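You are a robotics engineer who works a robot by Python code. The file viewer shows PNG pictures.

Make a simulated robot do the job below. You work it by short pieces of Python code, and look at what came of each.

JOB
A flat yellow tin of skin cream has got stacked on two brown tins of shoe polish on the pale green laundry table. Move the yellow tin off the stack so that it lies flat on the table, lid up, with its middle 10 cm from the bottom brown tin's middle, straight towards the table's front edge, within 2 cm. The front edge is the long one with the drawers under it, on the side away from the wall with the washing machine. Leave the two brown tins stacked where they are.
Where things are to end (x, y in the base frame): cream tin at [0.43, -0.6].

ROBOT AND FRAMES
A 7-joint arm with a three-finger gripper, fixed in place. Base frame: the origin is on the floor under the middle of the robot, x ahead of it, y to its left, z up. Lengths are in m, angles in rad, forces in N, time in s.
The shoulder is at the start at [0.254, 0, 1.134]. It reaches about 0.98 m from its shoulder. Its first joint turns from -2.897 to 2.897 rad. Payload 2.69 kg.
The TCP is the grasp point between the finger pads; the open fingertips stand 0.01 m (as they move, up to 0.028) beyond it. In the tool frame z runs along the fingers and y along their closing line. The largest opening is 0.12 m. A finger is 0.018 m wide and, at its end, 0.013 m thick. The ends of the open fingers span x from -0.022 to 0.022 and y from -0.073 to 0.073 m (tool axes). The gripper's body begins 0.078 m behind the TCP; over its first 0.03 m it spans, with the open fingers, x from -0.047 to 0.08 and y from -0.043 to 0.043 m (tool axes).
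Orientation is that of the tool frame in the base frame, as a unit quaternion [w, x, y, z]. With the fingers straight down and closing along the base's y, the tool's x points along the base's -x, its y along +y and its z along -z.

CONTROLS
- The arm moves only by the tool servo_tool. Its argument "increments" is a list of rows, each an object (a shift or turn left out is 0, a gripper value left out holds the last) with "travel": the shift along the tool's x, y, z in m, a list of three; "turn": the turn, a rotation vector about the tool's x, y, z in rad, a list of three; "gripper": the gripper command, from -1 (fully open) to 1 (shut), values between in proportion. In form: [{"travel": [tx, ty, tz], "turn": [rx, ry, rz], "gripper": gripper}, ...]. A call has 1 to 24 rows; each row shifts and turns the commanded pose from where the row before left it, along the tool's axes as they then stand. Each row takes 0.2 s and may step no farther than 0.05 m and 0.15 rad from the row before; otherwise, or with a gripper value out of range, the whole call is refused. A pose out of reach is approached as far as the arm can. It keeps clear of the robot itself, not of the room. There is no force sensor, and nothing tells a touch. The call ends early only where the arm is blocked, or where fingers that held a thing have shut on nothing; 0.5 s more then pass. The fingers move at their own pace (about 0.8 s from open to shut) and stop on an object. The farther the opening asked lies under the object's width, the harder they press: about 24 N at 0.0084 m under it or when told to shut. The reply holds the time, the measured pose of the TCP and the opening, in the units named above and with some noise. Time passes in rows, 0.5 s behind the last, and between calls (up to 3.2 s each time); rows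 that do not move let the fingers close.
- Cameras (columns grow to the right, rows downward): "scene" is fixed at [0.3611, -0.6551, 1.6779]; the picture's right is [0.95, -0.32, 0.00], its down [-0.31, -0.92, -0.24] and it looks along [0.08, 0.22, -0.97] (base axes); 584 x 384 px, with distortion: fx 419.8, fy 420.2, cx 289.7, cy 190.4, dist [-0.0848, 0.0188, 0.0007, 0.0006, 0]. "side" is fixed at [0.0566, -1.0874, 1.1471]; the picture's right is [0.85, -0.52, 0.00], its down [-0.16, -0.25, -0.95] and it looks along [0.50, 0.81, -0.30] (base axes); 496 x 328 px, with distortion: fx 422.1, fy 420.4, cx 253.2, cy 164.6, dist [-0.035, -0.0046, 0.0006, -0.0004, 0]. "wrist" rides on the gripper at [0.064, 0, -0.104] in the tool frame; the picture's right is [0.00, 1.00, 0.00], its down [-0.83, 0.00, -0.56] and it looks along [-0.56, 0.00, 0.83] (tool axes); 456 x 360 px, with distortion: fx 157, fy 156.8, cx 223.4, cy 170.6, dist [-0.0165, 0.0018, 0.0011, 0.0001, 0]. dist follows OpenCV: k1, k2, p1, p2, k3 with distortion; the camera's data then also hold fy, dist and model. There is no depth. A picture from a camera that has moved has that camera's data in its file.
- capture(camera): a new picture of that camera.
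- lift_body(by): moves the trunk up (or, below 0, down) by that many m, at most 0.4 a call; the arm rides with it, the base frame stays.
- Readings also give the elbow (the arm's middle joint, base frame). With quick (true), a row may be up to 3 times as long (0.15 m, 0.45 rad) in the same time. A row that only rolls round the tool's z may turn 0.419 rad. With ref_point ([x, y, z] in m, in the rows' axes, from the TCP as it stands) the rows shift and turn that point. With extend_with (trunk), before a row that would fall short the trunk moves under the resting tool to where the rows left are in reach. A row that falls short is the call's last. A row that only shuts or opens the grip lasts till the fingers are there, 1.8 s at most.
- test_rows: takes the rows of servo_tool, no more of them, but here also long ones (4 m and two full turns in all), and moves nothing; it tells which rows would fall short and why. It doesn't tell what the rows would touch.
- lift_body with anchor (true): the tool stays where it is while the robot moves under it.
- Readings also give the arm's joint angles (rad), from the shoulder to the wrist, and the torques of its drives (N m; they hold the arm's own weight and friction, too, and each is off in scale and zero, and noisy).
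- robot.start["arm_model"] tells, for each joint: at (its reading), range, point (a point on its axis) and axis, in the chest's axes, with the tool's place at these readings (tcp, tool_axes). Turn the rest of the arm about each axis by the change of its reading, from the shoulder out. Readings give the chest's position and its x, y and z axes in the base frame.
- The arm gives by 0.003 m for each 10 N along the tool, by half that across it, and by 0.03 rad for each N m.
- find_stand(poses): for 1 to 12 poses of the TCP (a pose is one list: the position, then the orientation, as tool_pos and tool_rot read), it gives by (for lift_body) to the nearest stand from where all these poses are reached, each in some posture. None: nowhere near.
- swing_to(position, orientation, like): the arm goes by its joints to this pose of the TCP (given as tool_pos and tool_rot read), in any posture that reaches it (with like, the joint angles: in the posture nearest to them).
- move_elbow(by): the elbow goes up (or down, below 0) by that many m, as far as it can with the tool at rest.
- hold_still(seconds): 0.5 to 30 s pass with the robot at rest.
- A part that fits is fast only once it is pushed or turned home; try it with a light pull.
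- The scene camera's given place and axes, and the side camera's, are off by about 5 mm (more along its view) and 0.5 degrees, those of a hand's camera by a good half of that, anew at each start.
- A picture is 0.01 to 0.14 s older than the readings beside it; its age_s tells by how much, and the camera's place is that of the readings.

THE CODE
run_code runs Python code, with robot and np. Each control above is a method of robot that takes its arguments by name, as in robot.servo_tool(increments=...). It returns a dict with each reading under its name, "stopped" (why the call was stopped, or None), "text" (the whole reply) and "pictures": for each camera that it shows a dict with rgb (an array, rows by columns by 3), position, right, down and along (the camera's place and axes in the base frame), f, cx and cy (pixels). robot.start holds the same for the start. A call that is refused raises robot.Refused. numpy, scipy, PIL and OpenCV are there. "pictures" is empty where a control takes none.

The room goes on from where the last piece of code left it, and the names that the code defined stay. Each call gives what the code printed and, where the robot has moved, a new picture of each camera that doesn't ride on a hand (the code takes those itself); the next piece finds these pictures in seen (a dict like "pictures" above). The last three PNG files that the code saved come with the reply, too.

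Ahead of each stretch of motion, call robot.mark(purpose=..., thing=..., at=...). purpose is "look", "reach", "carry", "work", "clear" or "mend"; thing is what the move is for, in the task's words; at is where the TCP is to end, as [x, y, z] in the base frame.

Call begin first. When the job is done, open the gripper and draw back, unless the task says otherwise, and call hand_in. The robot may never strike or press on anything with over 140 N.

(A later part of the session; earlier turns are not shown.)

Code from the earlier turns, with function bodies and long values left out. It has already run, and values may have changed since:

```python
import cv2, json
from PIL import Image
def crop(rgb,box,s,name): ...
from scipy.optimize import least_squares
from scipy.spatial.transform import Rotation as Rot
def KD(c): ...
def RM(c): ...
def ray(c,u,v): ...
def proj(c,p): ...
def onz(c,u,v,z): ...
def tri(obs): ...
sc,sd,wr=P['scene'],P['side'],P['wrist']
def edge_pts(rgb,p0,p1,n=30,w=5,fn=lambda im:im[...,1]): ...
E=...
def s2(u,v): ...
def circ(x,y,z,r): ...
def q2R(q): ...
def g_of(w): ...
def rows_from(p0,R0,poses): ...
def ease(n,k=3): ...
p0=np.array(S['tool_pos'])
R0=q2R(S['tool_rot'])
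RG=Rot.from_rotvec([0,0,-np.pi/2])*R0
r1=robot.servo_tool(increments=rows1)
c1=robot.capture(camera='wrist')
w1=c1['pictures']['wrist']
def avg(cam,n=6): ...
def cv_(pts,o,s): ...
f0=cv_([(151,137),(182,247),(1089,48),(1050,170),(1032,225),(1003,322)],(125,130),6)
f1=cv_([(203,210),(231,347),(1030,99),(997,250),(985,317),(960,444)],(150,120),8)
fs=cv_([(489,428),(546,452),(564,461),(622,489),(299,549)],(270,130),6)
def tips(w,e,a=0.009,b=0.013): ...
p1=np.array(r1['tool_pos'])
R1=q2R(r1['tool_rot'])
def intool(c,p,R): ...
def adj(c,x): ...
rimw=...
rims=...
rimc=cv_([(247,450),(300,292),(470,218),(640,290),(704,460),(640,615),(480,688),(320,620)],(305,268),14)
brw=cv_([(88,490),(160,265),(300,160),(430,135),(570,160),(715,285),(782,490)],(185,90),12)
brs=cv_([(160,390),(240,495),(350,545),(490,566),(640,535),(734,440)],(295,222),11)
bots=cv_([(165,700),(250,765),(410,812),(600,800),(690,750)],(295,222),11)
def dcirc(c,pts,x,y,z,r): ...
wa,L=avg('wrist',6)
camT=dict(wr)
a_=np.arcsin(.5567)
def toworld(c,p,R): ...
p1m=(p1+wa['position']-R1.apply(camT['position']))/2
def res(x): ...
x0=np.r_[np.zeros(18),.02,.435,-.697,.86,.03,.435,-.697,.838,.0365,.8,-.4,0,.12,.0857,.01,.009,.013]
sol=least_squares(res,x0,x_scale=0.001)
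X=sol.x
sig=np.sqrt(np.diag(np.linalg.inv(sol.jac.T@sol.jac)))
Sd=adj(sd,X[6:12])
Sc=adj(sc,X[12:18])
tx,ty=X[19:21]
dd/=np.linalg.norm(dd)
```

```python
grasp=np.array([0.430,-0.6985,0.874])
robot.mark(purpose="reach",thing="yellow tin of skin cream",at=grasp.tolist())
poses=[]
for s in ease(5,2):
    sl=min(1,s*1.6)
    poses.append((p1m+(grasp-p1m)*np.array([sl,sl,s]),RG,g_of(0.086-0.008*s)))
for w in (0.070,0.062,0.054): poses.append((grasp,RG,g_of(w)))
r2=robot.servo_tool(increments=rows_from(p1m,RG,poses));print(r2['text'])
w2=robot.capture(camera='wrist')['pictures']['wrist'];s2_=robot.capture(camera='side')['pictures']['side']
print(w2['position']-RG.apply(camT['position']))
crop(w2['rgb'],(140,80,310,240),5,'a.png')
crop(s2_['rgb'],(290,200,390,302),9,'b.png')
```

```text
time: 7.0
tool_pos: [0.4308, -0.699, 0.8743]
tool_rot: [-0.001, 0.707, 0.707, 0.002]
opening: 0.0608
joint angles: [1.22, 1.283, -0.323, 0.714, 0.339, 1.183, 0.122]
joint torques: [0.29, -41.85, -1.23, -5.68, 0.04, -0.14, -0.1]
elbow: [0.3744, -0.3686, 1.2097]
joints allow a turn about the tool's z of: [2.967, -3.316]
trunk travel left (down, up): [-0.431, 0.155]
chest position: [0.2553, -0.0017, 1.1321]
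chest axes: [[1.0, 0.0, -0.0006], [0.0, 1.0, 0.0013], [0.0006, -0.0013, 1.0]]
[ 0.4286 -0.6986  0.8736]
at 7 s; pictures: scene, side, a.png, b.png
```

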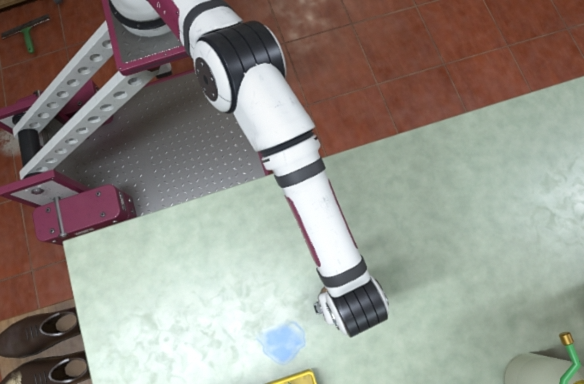

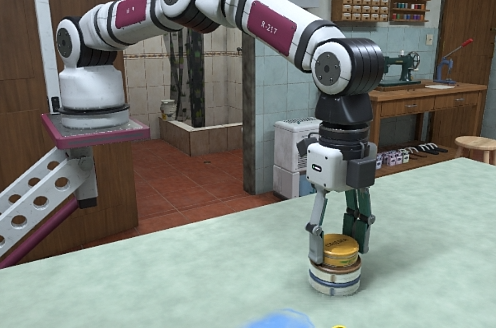

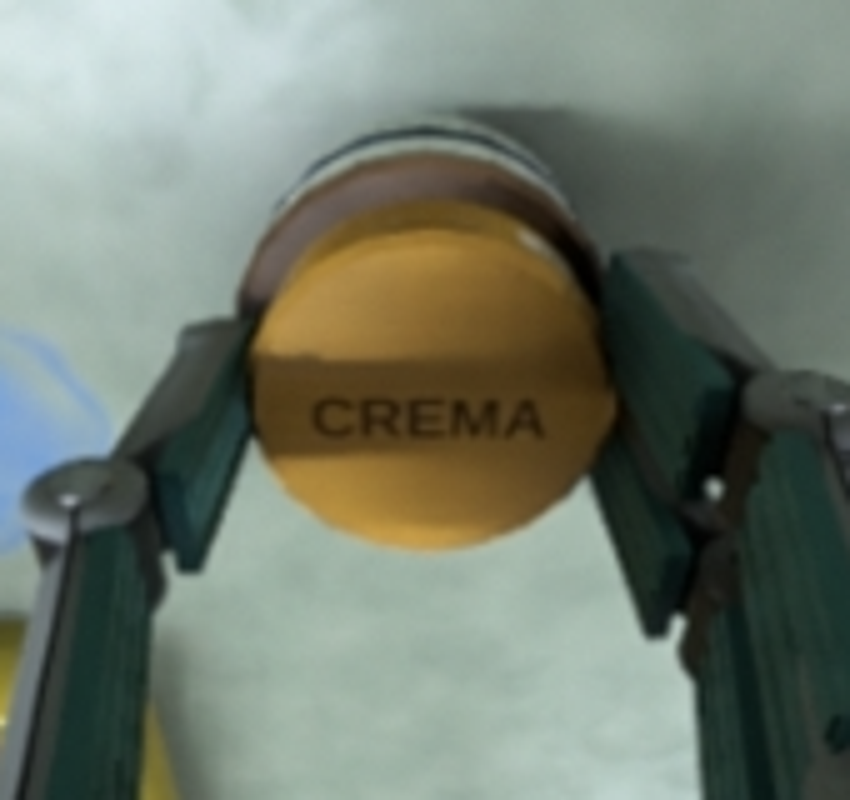

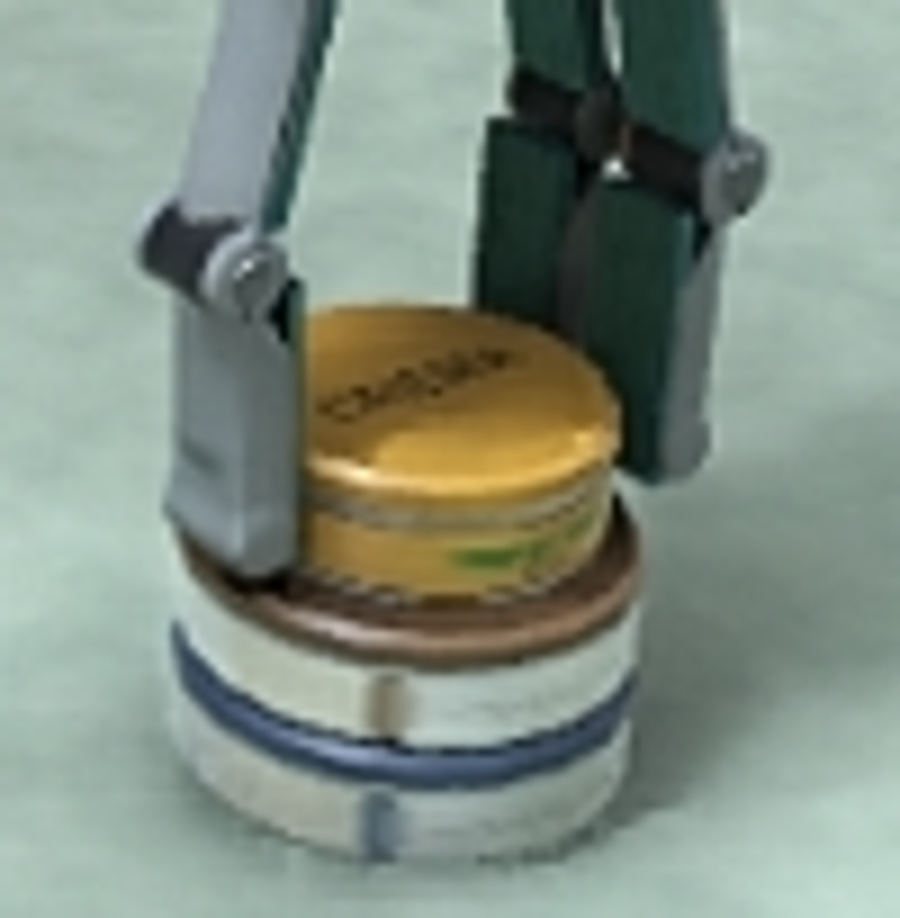

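```python
place=np.array([0.430,-0.5995,0.832])
robot.mark(purpose="carry",thing="yellow tin of skin cream",at=place.tolist())
way=[(0,.005),(.001,.015),(.010,.024),(.032,.028),(.060,.026),(.084,.016),(.096,-.002),(.099,-.020),(.099,-.032),(.099,-.039),(.099,-.042)]
poses=[(grasp+[0,dy,dz],RG,None) for dy,dz in way]
r3=robot.servo_tool(increments=rows_from(grasp,RG,poses));print(r3['text'])
w3=robot.capture(camera='wrist')['pictures']['wrist'];s3=robot.capture(camera='side')['pictures']['side']
print(w3['position']-RG.apply(camT['position']))
crop(w3['rgb'],(140,80,310,240),5,'a.png')
crop(s3['rgb'],(240,195,370,302),8,'b.png')
im=np.array(Image.open('b.png'))
for z,r in [(0.821,.031),(0.800,.030)]:
    q=proj(Sd,circ(.43,-.5995,z,r));q=(q+.5-[240,195])*8
    cv2.polylines(im,[q.astype(np.int32)],True,(255,0,0),1)
Image.fromarray(im).save('c.png')
```

```text
time: 9.4
tool_pos: [0.4286, -0.5996, 0.8322]
tool_rot: [-0.001, 0.707, 0.707, 0.003]
opening: 0.0608
joint angles: [1.119, 1.066, -0.29, 1.342, 0.367, 0.787, 0.045]
joint torques: [0.43, -38.51, -1.4, -4.85, 0.17, -0.15, -0.1]
elbow: [0.4028, -0.3293, 1.2916]
joints allow a turn about the tool's z of: [3.316, -3.84]
trunk travel left (down, up): [-0.431, 0.155]
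chest position: [0.2553, -0.0015, 1.1321]
chest axes: [[1.0, 0.0001, -0.0007], [-0.0001, 1.0, 0.0011], [0.0007, -0.0011, 1.0]]
[ 0.4288 -0.5988  0.831 ]
at 9 s; pictures: scene, side, a.png, b.png, c.png
```

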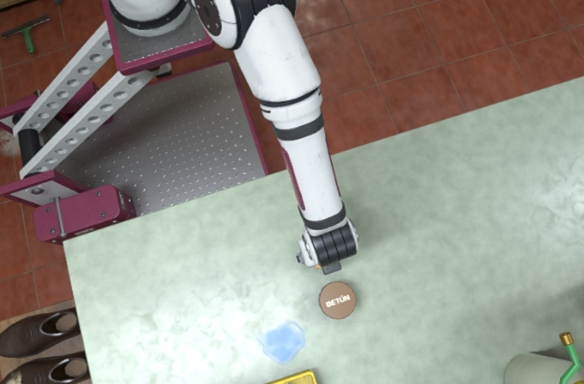

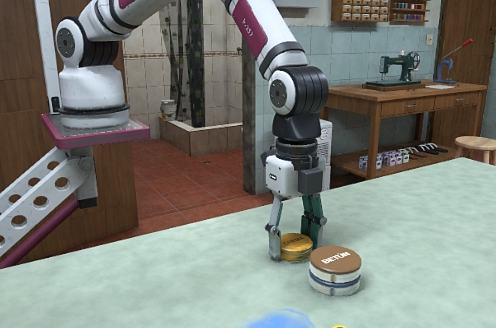

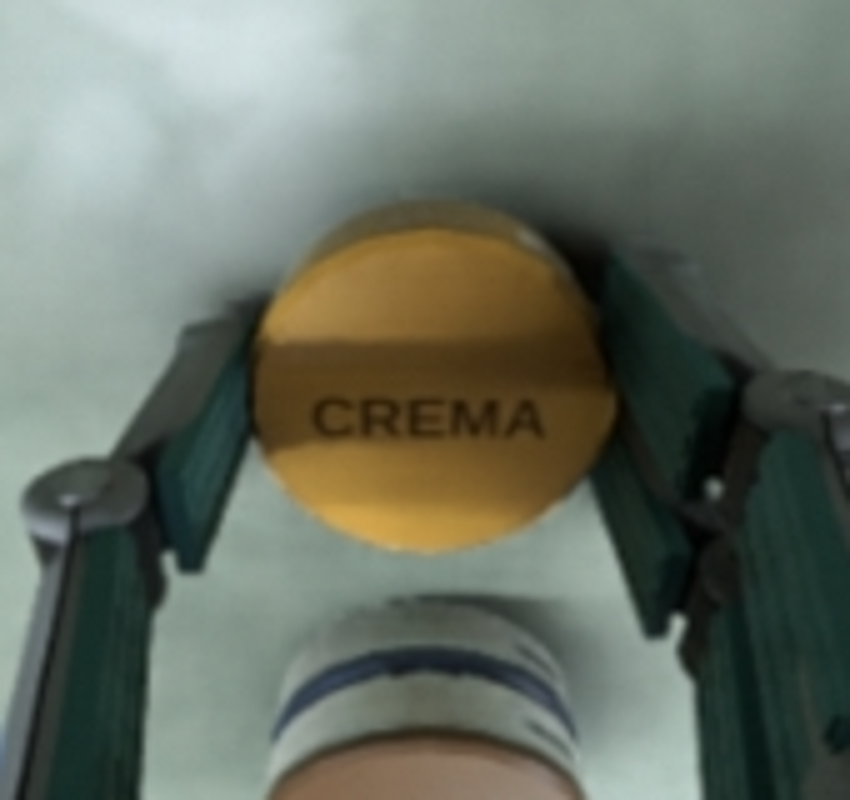

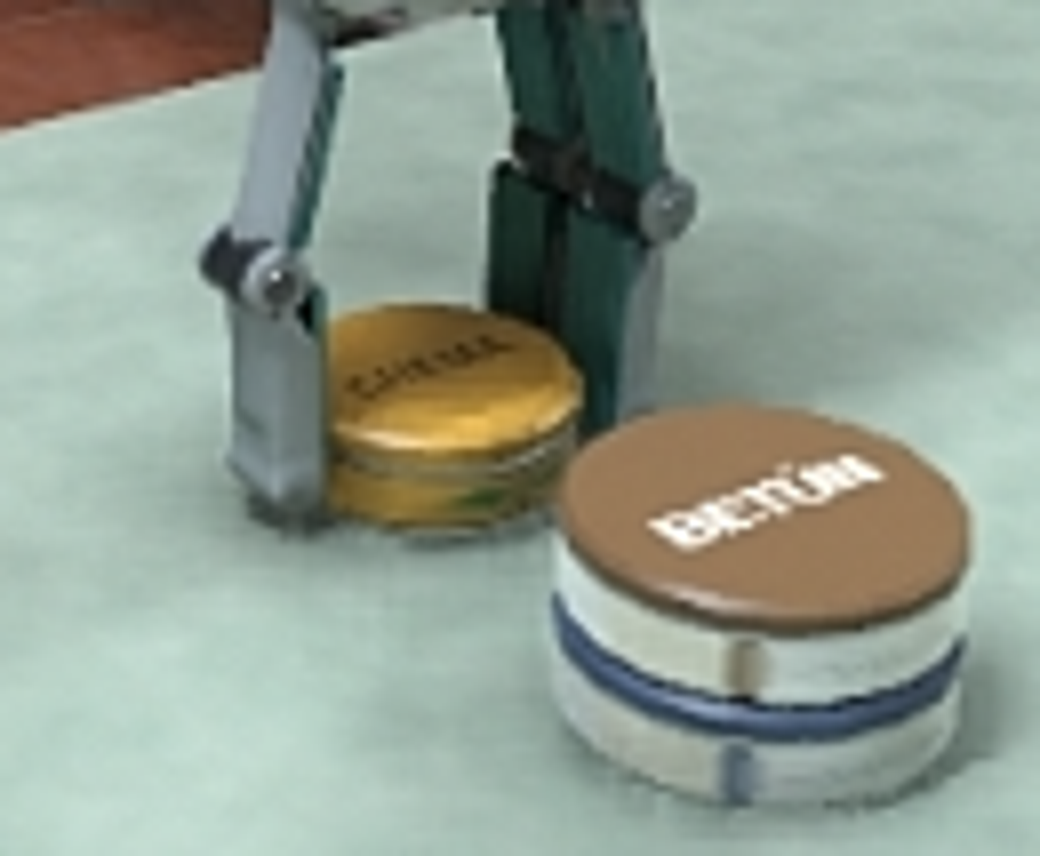

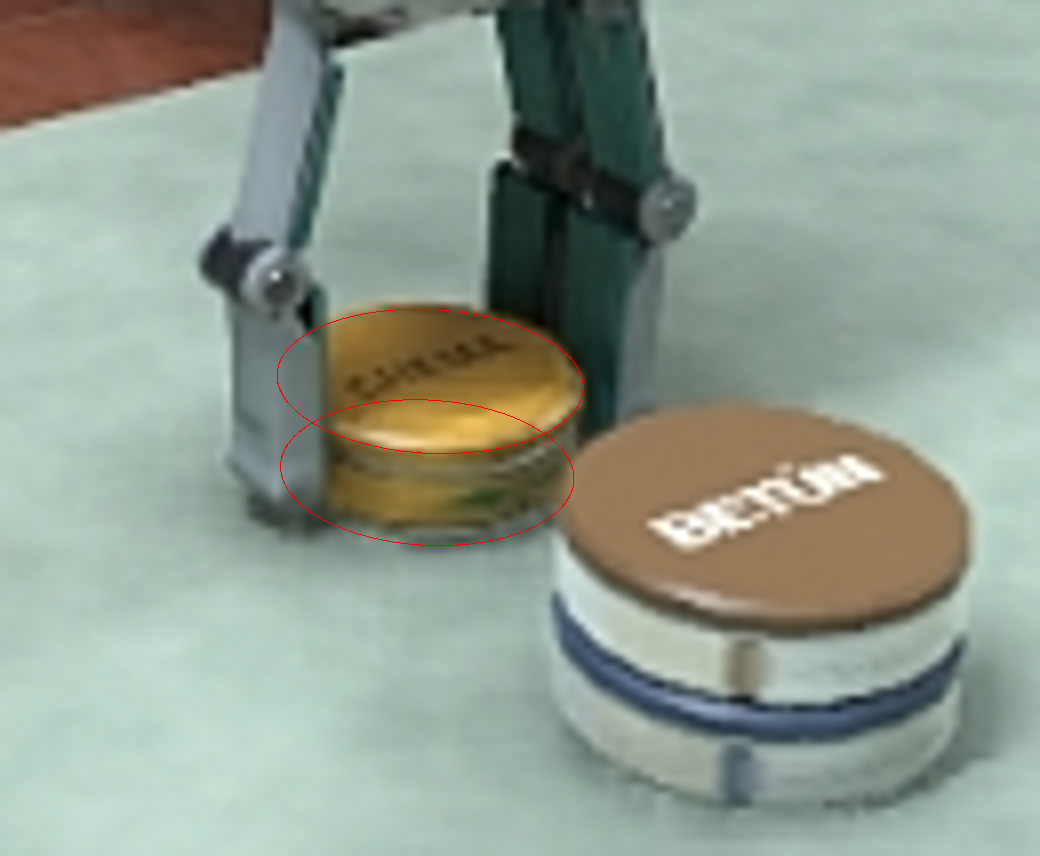

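```python
end=place+[0,0.05,0.13]
robot.mark(purpose="clear",thing="yellow tin of skin cream",at=end.tolist())
way=[(0,0,.066),(0,0,.080),(0,.004,.095),(0,.022,.11),(.004,.052,.12),(.018,.086,.12),(.038,.116,.12),(.05,.13,.12)]
poses=[(place+[0,dy,dz],RG,g_of(w)) for dy,dz,w in way]
r4=robot.servo_tool(increments=rows_from(place,RG,poses));print(r4['text'])
w4=robot.capture(camera='wrist')['pictures']['wrist'];s4=robot.capture(camera='side')['pictures']['side'];c4=robot.capture(camera='scene')['pictures']['scene']
crop(w4['rgb'],(130,80,320,260),5,'a.png')
crop(s4['rgb'],(250,215,370,302),8,'b.png')
crop(c4['rgb'],(285,220,375,330),8,'c.png')
for c,im,box in((Sd,s4['rgb'],(260,220,330,275)),(Sc,c4['rgb'],(290,225,350,278))):
    h=cv2.cvtColor(im,cv2.COLOR_RGB2HSV);m=(h[...,0]>15)&(h[...,0]<32)&(h[...,1]>80)&(h[...,2]>190)
    v,u=np.nonzero(m[box[1]:box[3],box[0]:box[2]])
    if len(u): print(len(u),onz(c,u.mean()+box[0],v.mean()+box[1],.821))
```

```text
time: 12.2
tool_pos: [0.4307, -0.5503, 0.9639]
tool_rot: [-0.001, 0.707, 0.707, 0.0]
opening: 0.1201
joint angles: [1.03, 0.756, -0.349, 1.564, 0.309, 0.876, 0.08]
joint torques: [0.97, -32.3, -1.4, -5.2, 0.04, -0.06, -0.05]
elbow: [0.3951, -0.2629, 1.3949]
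joints allow a turn about the tool's z of: [3.491, -4.014]
trunk travel left (down, up): [-0.431, 0.155]
chest position: [0.2553, -0.0014, 1.1321]
chest axes: [[1.0, 0.0, -0.0007], [0.0, 1.0, 0.0009], [0.0007, -0.0009, 1.0]]
513 [ 0.42981566 -0.60080153  0.821     ]
666 [ 0.43016916 -0.60092524  0.821     ]
at 12 s; pictures: scene, side, a.png, b.png, c.png
```

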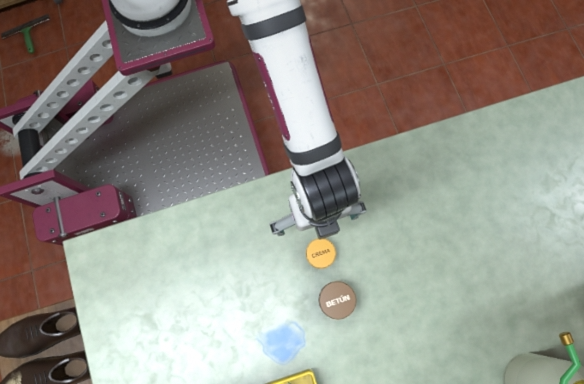

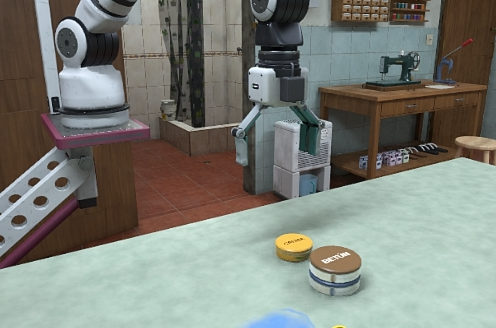

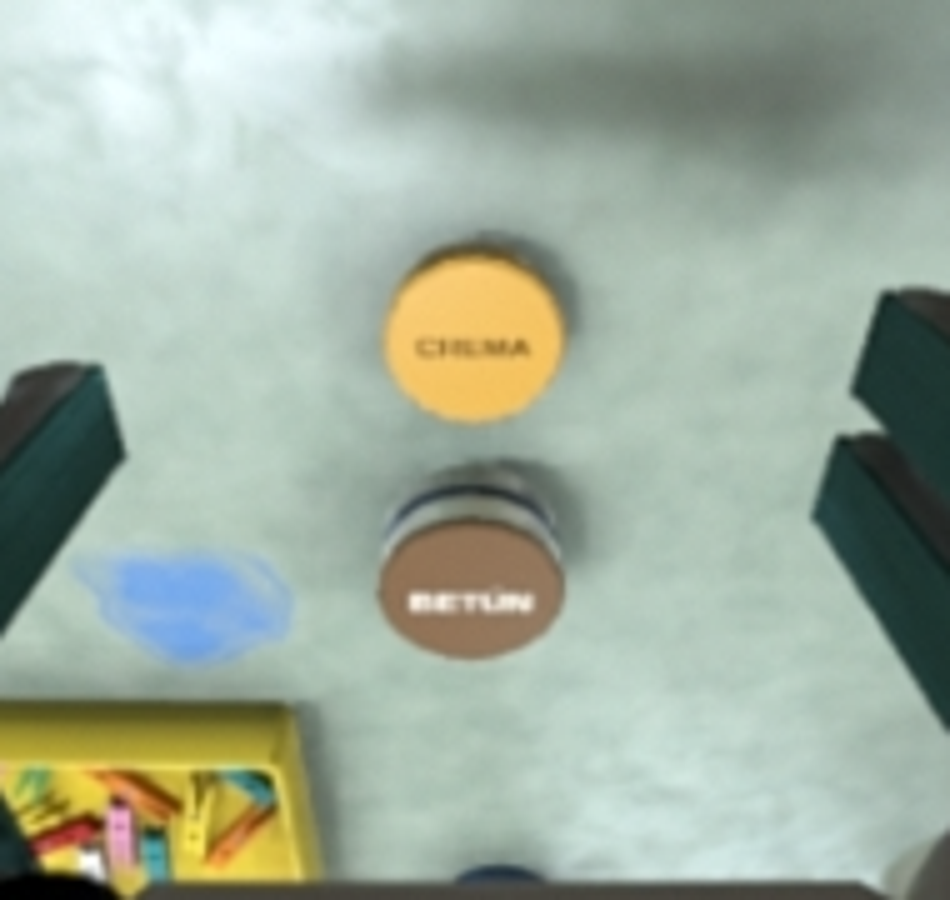

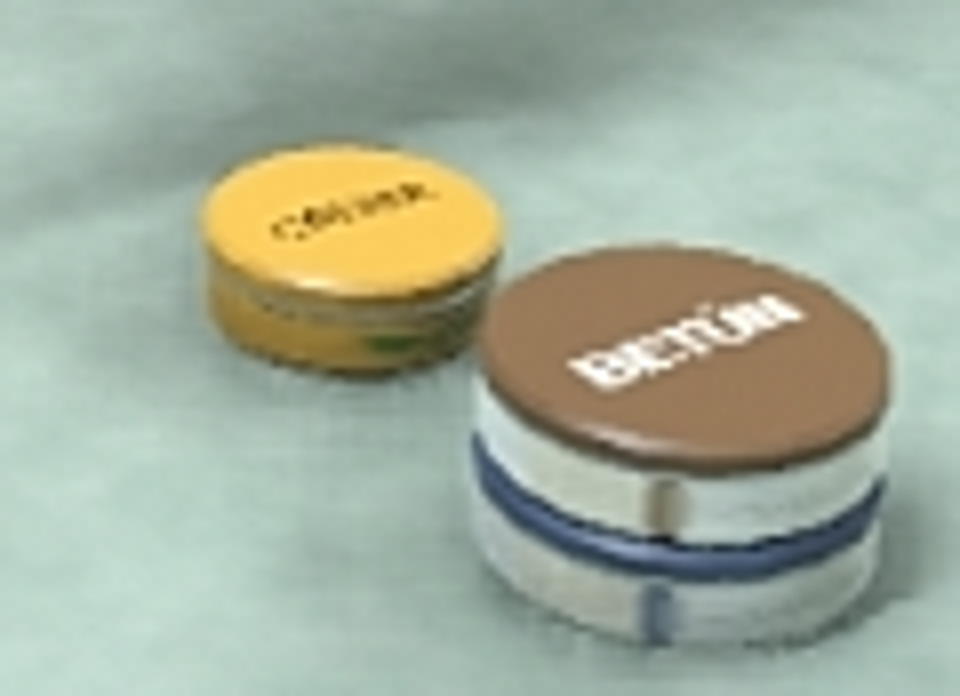

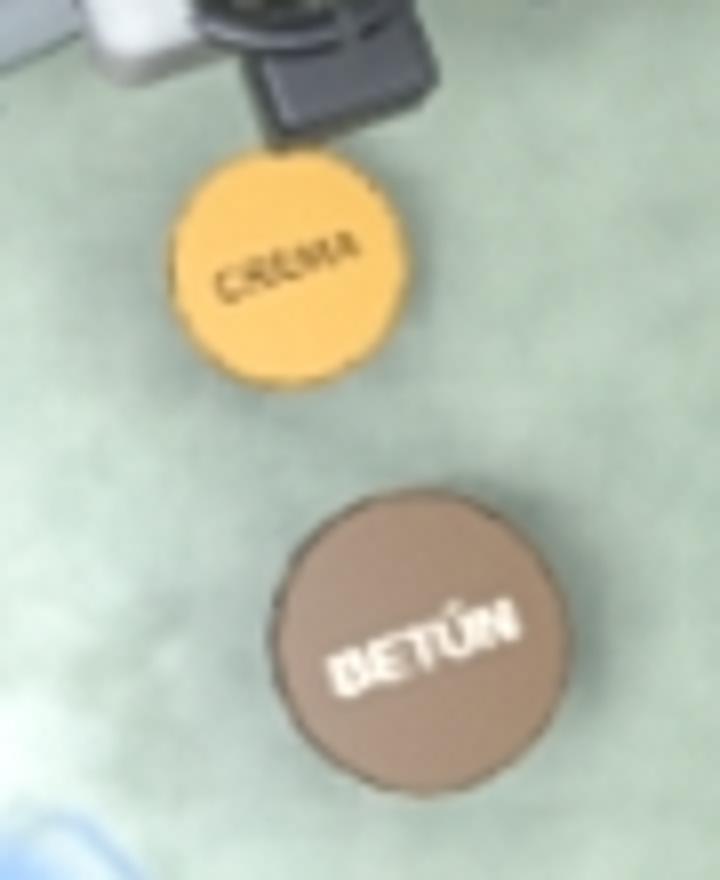

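Request:
hand_in()

```text
Handed in.
```

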